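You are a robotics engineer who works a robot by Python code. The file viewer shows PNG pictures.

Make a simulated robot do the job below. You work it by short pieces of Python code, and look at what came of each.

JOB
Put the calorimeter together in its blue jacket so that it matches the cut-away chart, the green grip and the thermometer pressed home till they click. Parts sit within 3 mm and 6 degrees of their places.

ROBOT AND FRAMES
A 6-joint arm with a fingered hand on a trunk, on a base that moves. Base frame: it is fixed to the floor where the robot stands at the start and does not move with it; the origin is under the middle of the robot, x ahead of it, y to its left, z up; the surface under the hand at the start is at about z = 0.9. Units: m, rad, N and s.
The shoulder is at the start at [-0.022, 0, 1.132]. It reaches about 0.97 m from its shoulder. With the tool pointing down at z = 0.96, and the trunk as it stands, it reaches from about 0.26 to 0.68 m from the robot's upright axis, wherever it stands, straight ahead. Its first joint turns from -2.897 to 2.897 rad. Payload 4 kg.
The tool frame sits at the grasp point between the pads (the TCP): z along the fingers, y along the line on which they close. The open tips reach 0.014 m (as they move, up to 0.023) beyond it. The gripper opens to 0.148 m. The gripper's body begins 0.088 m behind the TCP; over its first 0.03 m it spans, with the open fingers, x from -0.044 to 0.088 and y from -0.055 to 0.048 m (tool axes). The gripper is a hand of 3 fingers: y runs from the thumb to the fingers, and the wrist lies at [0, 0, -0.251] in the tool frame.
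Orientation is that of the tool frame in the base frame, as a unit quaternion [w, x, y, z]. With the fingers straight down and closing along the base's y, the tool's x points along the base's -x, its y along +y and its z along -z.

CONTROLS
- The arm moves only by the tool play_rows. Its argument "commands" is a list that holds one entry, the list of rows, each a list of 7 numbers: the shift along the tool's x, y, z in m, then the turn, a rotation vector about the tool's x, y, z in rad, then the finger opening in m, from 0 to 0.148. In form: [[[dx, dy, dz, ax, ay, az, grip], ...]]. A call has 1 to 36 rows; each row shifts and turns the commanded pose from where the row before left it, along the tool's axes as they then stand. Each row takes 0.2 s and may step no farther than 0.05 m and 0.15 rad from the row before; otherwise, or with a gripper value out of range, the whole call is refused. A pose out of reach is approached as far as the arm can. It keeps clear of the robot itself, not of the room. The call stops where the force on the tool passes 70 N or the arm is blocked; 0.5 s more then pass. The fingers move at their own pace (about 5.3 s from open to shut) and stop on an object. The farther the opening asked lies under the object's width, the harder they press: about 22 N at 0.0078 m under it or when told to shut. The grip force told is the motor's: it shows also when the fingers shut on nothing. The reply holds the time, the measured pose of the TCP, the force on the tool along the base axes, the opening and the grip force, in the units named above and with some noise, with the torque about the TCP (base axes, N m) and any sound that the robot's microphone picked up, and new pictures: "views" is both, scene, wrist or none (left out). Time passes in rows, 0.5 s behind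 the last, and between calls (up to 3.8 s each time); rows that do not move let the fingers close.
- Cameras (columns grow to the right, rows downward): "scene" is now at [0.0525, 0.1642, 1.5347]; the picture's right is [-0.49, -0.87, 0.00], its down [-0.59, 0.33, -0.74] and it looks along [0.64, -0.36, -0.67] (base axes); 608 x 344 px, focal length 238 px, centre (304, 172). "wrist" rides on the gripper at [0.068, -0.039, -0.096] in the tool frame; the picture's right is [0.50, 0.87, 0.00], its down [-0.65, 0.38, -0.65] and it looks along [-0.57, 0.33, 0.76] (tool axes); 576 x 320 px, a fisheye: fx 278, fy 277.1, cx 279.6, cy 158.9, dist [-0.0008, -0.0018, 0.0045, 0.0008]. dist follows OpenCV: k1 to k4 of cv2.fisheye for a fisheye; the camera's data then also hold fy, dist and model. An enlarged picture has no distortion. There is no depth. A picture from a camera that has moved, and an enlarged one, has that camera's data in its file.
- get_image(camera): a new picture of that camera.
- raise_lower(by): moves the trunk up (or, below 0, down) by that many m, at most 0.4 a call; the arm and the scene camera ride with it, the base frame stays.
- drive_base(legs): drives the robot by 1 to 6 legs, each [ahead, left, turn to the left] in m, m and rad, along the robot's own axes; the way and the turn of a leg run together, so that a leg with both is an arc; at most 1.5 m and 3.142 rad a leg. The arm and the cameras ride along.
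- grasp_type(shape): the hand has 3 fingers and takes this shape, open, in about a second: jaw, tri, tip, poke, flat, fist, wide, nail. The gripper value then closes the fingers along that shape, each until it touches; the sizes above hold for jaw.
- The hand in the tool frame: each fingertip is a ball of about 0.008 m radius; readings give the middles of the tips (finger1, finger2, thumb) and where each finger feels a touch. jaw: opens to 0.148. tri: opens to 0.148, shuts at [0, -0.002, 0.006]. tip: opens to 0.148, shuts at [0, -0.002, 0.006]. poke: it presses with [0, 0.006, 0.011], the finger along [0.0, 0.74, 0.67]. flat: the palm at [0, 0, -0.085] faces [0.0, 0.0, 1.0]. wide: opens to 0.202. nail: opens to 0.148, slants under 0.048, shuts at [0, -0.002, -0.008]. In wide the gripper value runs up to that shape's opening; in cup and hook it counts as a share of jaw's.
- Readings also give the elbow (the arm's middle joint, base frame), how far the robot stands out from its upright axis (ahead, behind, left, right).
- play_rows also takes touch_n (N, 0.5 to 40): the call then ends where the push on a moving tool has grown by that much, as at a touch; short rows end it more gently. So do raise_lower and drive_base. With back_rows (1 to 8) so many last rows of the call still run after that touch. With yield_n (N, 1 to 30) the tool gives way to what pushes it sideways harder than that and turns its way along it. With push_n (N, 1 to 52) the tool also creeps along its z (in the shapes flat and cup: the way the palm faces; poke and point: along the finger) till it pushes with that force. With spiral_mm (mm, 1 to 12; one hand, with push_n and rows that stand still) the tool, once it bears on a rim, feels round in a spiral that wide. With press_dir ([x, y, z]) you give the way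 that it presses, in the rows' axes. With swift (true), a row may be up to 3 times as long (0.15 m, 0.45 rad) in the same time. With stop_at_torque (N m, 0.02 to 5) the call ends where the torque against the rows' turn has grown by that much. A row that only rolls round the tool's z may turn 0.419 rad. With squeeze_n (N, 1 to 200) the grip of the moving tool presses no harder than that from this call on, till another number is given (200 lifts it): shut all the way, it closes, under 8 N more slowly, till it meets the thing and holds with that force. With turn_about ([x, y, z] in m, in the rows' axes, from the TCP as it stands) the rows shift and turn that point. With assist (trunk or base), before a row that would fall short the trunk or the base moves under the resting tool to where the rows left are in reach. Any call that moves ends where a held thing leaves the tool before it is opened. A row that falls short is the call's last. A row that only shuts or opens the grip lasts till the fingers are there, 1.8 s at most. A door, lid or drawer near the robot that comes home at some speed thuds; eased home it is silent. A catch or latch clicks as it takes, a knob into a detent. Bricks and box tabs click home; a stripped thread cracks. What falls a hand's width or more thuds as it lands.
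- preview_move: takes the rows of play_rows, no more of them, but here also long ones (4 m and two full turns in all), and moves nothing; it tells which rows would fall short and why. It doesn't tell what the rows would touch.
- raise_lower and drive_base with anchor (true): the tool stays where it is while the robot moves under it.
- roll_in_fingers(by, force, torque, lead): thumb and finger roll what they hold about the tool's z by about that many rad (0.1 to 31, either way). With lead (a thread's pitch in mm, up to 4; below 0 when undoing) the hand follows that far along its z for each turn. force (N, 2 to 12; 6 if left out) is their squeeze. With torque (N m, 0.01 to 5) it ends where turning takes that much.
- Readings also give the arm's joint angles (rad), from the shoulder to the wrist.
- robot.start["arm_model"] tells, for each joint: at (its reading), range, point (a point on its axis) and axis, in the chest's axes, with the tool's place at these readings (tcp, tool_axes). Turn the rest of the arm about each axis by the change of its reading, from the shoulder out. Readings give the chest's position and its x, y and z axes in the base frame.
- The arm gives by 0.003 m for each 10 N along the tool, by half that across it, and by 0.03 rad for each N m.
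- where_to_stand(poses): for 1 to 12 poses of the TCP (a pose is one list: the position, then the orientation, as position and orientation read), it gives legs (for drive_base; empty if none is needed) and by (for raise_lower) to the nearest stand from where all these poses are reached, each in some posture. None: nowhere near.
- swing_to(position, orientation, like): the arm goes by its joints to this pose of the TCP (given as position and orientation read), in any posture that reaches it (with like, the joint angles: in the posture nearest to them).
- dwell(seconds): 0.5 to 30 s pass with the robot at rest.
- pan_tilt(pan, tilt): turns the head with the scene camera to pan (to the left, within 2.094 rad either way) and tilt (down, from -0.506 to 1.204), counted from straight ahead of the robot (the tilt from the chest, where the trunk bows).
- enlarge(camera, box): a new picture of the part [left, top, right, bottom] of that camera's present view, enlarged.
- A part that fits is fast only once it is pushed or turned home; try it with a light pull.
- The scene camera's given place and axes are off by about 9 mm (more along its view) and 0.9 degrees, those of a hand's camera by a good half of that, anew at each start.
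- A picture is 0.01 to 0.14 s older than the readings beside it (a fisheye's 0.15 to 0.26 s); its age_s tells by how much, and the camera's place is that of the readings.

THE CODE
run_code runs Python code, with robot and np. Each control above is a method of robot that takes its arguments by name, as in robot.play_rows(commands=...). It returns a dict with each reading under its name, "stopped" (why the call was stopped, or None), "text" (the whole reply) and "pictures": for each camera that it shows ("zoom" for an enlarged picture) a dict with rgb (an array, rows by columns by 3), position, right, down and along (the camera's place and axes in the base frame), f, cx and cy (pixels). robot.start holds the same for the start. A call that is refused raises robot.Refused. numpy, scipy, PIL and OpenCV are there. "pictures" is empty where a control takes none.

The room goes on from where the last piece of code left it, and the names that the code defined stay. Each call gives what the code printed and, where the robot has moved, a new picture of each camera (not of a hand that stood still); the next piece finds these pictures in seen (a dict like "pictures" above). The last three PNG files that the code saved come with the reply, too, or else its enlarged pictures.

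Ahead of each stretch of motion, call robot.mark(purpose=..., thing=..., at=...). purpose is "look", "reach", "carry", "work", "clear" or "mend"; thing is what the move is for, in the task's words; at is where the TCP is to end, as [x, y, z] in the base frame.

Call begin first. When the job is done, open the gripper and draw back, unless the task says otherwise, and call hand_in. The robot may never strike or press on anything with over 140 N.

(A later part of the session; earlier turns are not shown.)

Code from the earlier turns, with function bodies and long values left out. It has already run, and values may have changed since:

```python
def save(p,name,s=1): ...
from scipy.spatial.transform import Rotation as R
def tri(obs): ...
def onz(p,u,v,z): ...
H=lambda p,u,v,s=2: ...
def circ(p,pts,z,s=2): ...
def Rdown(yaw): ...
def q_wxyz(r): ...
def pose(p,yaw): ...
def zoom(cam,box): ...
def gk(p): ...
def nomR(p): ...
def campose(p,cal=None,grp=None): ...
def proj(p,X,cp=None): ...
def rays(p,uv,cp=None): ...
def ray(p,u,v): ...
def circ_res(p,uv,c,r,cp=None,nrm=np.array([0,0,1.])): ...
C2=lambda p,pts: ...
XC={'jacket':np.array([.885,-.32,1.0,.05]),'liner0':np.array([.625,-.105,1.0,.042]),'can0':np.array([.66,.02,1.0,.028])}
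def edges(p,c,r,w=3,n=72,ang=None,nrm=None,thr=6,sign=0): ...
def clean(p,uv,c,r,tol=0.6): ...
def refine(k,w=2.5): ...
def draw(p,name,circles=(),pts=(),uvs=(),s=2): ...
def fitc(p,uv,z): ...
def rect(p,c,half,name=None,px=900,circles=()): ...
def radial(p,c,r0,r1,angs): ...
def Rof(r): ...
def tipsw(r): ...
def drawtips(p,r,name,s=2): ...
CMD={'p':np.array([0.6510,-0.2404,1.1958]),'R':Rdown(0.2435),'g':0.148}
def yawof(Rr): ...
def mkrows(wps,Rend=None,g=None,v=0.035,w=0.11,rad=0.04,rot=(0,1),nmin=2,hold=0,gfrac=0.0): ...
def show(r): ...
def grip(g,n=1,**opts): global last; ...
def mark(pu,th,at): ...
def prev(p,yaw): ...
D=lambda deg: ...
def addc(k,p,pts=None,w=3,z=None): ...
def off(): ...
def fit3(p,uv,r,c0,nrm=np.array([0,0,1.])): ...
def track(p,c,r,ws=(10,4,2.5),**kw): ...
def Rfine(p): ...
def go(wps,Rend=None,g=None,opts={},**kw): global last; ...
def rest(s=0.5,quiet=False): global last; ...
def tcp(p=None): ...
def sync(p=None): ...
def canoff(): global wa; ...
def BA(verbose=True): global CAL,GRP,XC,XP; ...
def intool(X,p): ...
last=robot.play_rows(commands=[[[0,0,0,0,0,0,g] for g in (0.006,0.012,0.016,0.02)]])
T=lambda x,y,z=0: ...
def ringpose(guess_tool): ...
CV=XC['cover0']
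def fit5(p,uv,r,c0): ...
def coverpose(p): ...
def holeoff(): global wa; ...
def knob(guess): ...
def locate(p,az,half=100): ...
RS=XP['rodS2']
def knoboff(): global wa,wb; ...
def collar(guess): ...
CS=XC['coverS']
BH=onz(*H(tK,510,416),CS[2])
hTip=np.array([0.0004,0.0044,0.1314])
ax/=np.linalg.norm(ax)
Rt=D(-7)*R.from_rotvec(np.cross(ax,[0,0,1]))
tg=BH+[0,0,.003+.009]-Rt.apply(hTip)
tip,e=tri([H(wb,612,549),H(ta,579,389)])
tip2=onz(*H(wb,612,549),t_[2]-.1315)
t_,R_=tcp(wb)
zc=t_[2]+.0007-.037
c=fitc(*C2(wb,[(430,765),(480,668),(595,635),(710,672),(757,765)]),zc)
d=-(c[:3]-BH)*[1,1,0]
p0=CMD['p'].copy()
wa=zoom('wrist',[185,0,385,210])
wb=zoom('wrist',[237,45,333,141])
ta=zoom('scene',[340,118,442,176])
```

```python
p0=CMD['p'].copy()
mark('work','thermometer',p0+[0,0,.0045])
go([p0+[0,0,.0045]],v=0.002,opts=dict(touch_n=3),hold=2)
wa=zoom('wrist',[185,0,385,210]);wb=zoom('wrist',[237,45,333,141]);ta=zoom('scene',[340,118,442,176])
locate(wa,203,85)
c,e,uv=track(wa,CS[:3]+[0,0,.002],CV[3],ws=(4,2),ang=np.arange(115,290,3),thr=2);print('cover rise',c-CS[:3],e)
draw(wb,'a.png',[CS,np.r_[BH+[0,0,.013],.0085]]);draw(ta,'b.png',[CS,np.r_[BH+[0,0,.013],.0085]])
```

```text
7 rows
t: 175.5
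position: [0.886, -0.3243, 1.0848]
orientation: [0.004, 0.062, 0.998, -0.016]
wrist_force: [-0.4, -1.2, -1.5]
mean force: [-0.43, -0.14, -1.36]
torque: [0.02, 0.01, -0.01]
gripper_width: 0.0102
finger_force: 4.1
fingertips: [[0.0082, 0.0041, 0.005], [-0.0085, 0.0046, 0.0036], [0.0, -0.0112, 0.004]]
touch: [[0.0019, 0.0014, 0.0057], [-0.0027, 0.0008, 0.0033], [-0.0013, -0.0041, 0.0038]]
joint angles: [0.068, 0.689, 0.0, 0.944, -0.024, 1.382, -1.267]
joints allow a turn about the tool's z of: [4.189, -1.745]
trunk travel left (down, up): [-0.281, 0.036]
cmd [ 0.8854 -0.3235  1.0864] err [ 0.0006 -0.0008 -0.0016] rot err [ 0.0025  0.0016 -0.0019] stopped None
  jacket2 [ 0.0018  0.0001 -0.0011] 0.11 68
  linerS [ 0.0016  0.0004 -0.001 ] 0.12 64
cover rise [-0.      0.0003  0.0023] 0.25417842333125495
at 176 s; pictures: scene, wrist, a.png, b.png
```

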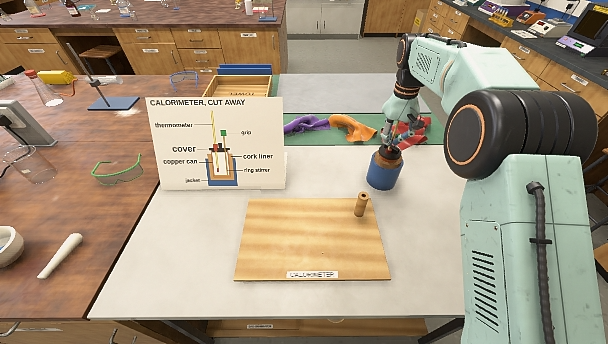

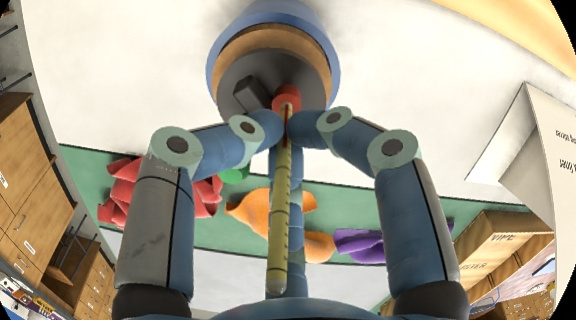

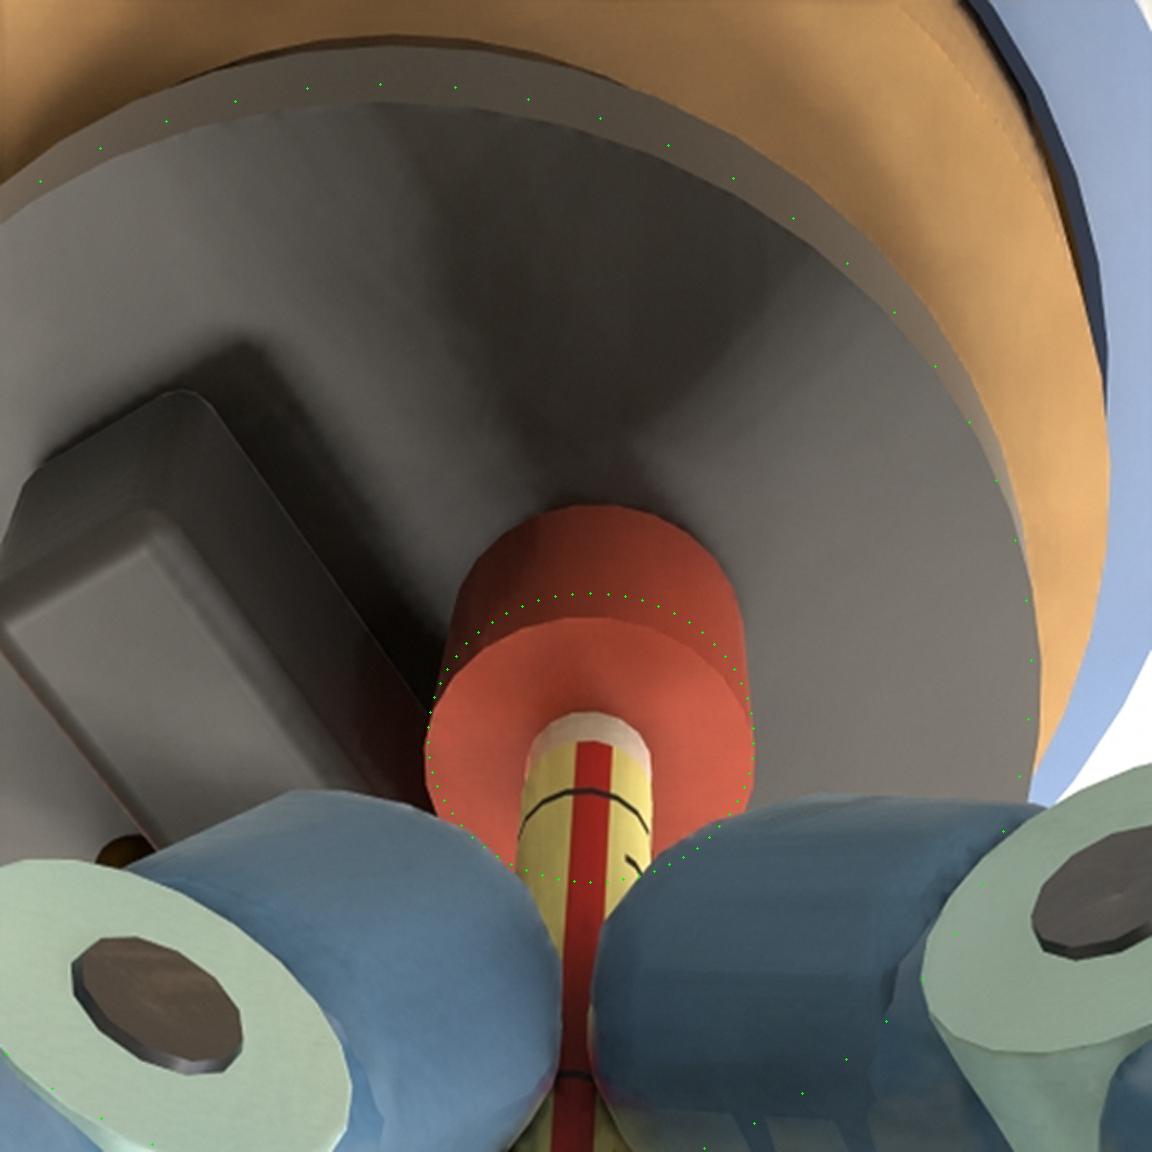

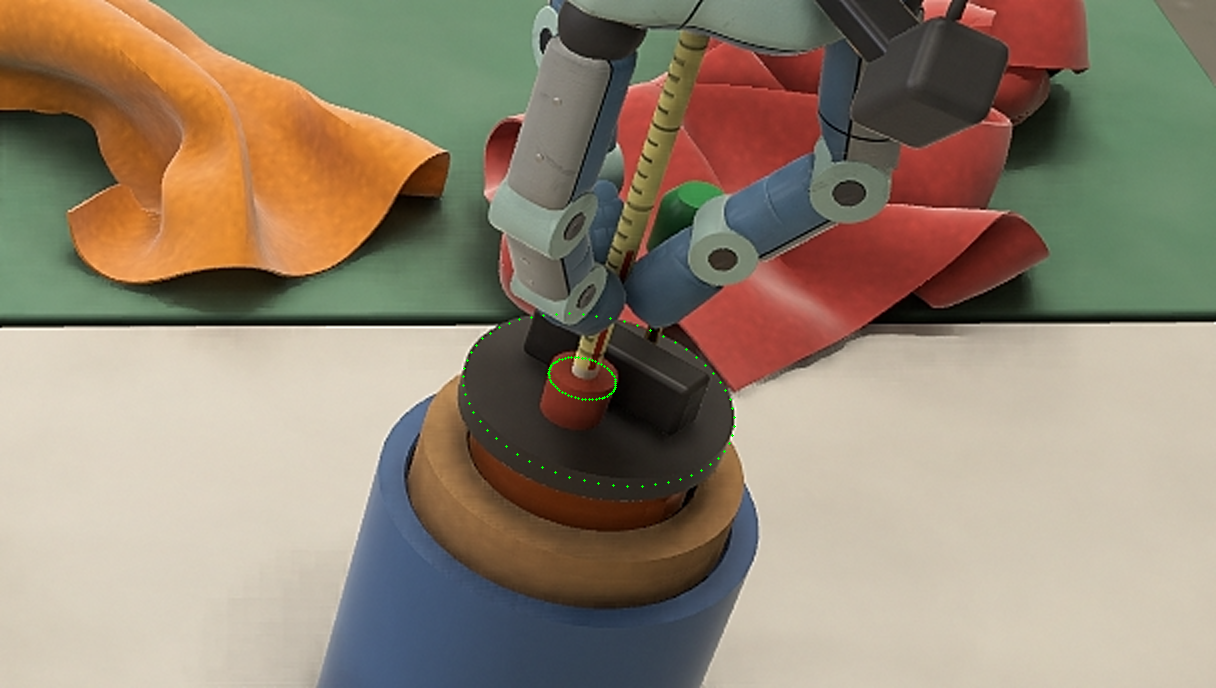

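```python
mark('work','thermometer',p0)
go([p0+[0,0,.0005]],v=0.002,opts=dict(touch_n=5))
u=np.array([np.cos(np.radians(143)),np.sin(np.radians(143)),0]);end=p0+u*.17+[0,0,.125]
mark('clear','thermometer',end)
grip(0.055)
assert last['gripper_width']>0.05
go([p0+u*.02+[0,0,.07],end],D(-7),0.148,v=0.022,rad=.05,gfrac=.35,hold=3)
ta=zoom('scene',[320,95,480,195]);tb=zoom('scene',[340,125,442,183]);print(tcp()[0])
for k,ang in (('jacket2',np.arange(80,260,3)),('linerS',np.arange(70,270,3)),('coverS',None)):
    c,e,uv=track(tb,XC[k],XC[k][3],ws=(3,2),ang=ang,thr=2);print(k,XC[k],fitc(tb,uv,XC[k][2])-XC[k],e)
draw(ta,'a.png',[],[BH+[0,0,.1196],RS+[0,0,.011]]);draw(tb,'b.png',[CS,np.r_[BH+[0,0,.013],.0085],np.r_[RS+[0,0,.011],.006]])
```

```text
5 rows
t: 176.9
position: [0.8844, -0.3226, 1.0819]
orientation: [0.004, 0.062, 0.998, -0.016]
wrist_force: [-0.4, -0.1, 2.3]
torque: [-0.01, 0.0, 0.03]
gripper_width: 0.0083
finger_force: 3.9
fingertips: [[0.0082, 0.0041, 0.005], [-0.0078, 0.0052, 0.0044], [0.0003, -0.01, 0.0054]]
touch: [[0.0032, 0.0013, 0.0045], [-0.0031, 0.0008, 0.0045], [0.0004, -0.0035, 0.0049]]
joint angles: [0.066, 0.688, 0.0, 0.953, -0.024, 1.374, -1.267]
joints allow a turn about the tool's z of: [4.189, -1.745]
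trunk travel left (down, up): [-0.281, 0.036]
cmd [ 0.8854 -0.3235  1.0824] err [-0.001   0.0009 -0.0005] rot err [ 0.0025  0.0016 -0.0019] stopped None
t: 178.3
position: [0.8862, -0.3234, 1.0811]
orientation: [0.004, 0.062, 0.998, -0.016]
wrist_force: [-0.3, -0.6, -0.3]
mean force: [0.06, 0.04, 0.59]
torque: [-0.01, -0.05, 0.01]
gripper_width: 0.0547
finger_force: 0.0
fingertips: [[0.0313, 0.017, 0.0066], [-0.0308, 0.0171, 0.0071], [-0.0004, -0.0359, 0.0055]]
joint angles: [0.066, 0.688, 0.0, 0.955, -0.024, 1.374, -1.267]
joints allow a turn about the tool's z of: [4.189, -1.745]
trunk travel left (down, up): [-0.281, 0.036]
cmd [ 0.8854 -0.3235  1.0824] err [ 0.0008  0.0001 -0.0013] rot err [ 0.0025  0.0016 -0.0019] stopped None
16 rows
t: 181.6
position: [0.7505, -0.2223, 1.2055]
orientation: [0.001, 0.062, 0.998, -0.001]
wrist_force: [0.2, 0.6, -0.7]
mean force: [-0.09, -0.1, 0.29]
torque: [-0.01, 0.01, -0.03]
gripper_width: 0.1475
finger_force: 0.1
fingertips: [[0.0716, 0.0412, 0.0064], [-0.0709, 0.0414, 0.0061], [-0.0007, -0.0821, 0.0062]]
joint angles: [-0.166, 0.318, 0.0, 1.232, -0.023, 1.466, -1.037]
joints allow a turn about the tool's z of: [4.014, -1.92]
trunk travel left (down, up): [-0.281, 0.036]
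cmd [ 0.7497 -0.2212  1.2069] err [ 0.0008 -0.0011 -0.0014] rot err [-0.0021 -0.0019 -0.0019] stopped None
[ 0.7495 -0.2231  1.2058]
jacket2 [ 0.8937 -0.3326  0.9974  0.051 ] [ 0.  0.  0. -0.] 0.08401083431925307
linerS [ 0.8935 -0.333   1.0134  0.0423] [0.     0.0002 0.     0.    ] 0.06773462613534638
coverS [ 0.8935 -0.3319  1.0334  0.035 ] [-0.0002  0.0004  0.     -0.    ] 0.09981622874860716
at 182 s; pictures: scene, wrist, a.png, b.png
```

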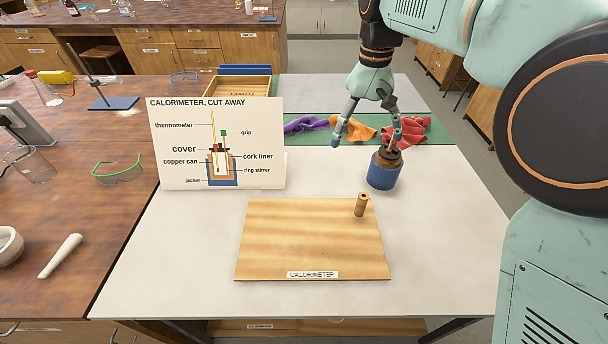

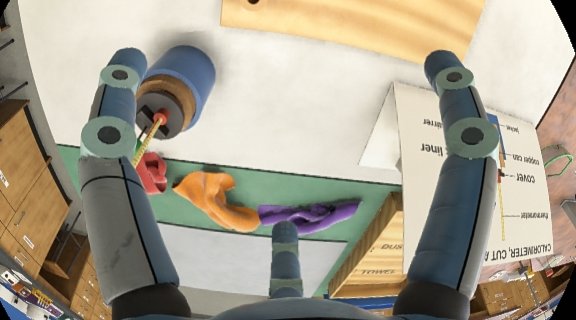

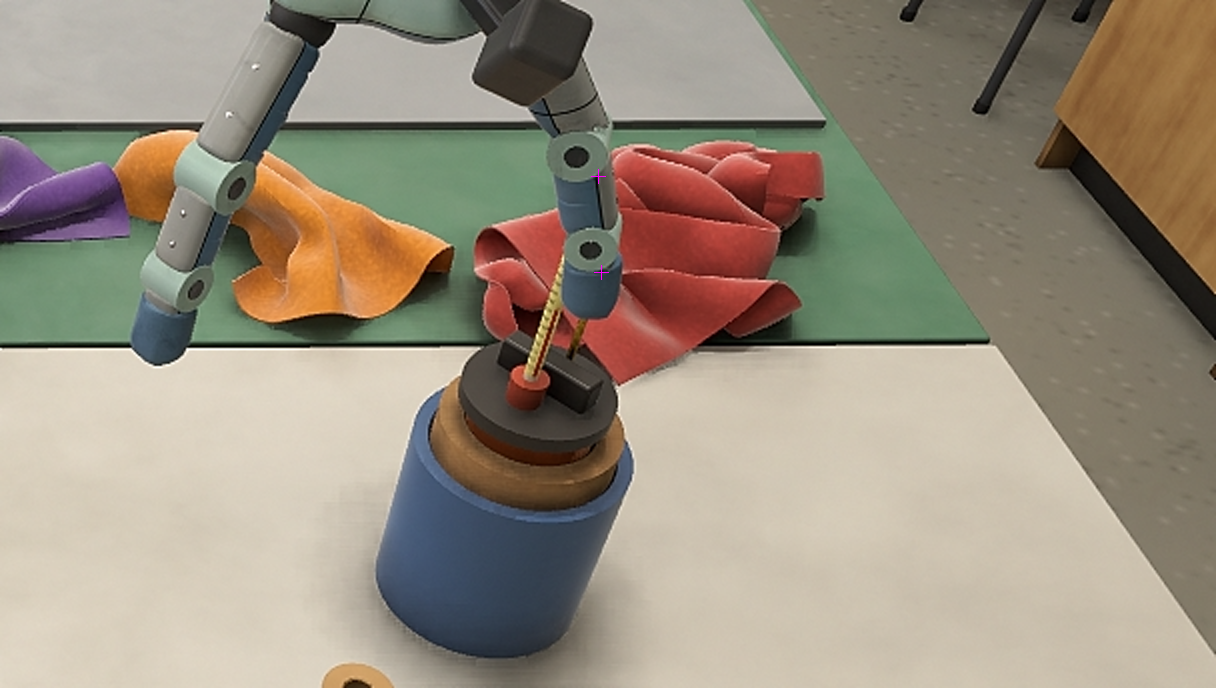

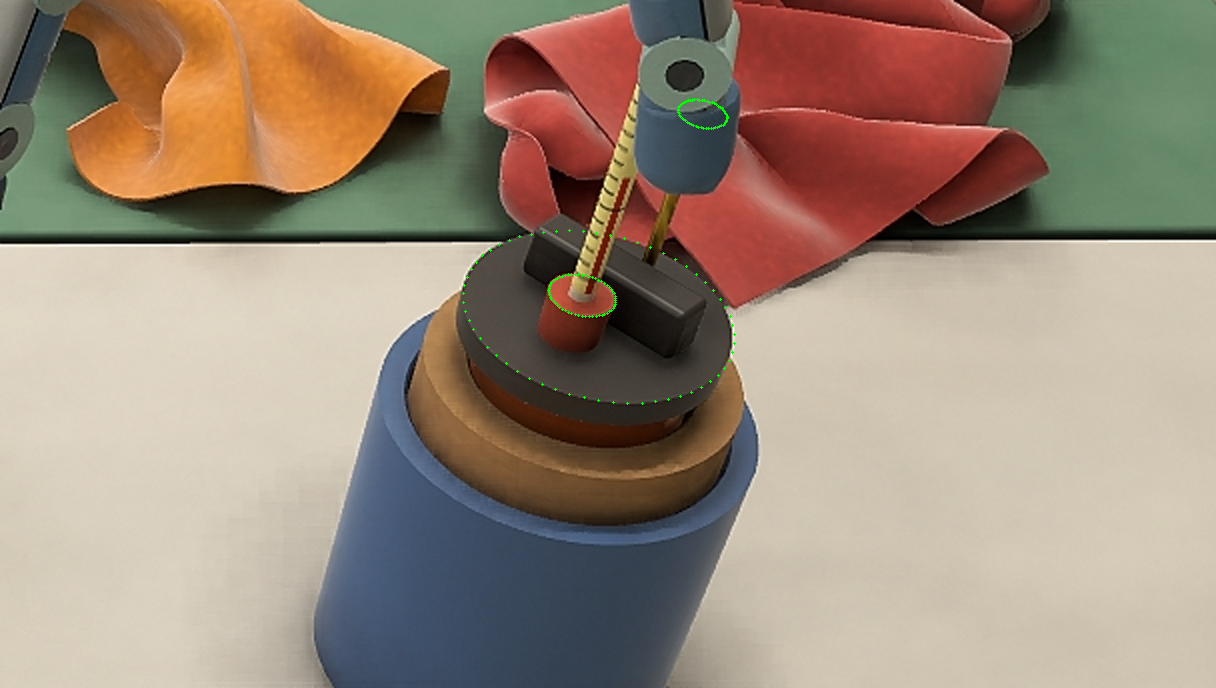

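Request:
hand_in()

```text
Handed in.
```

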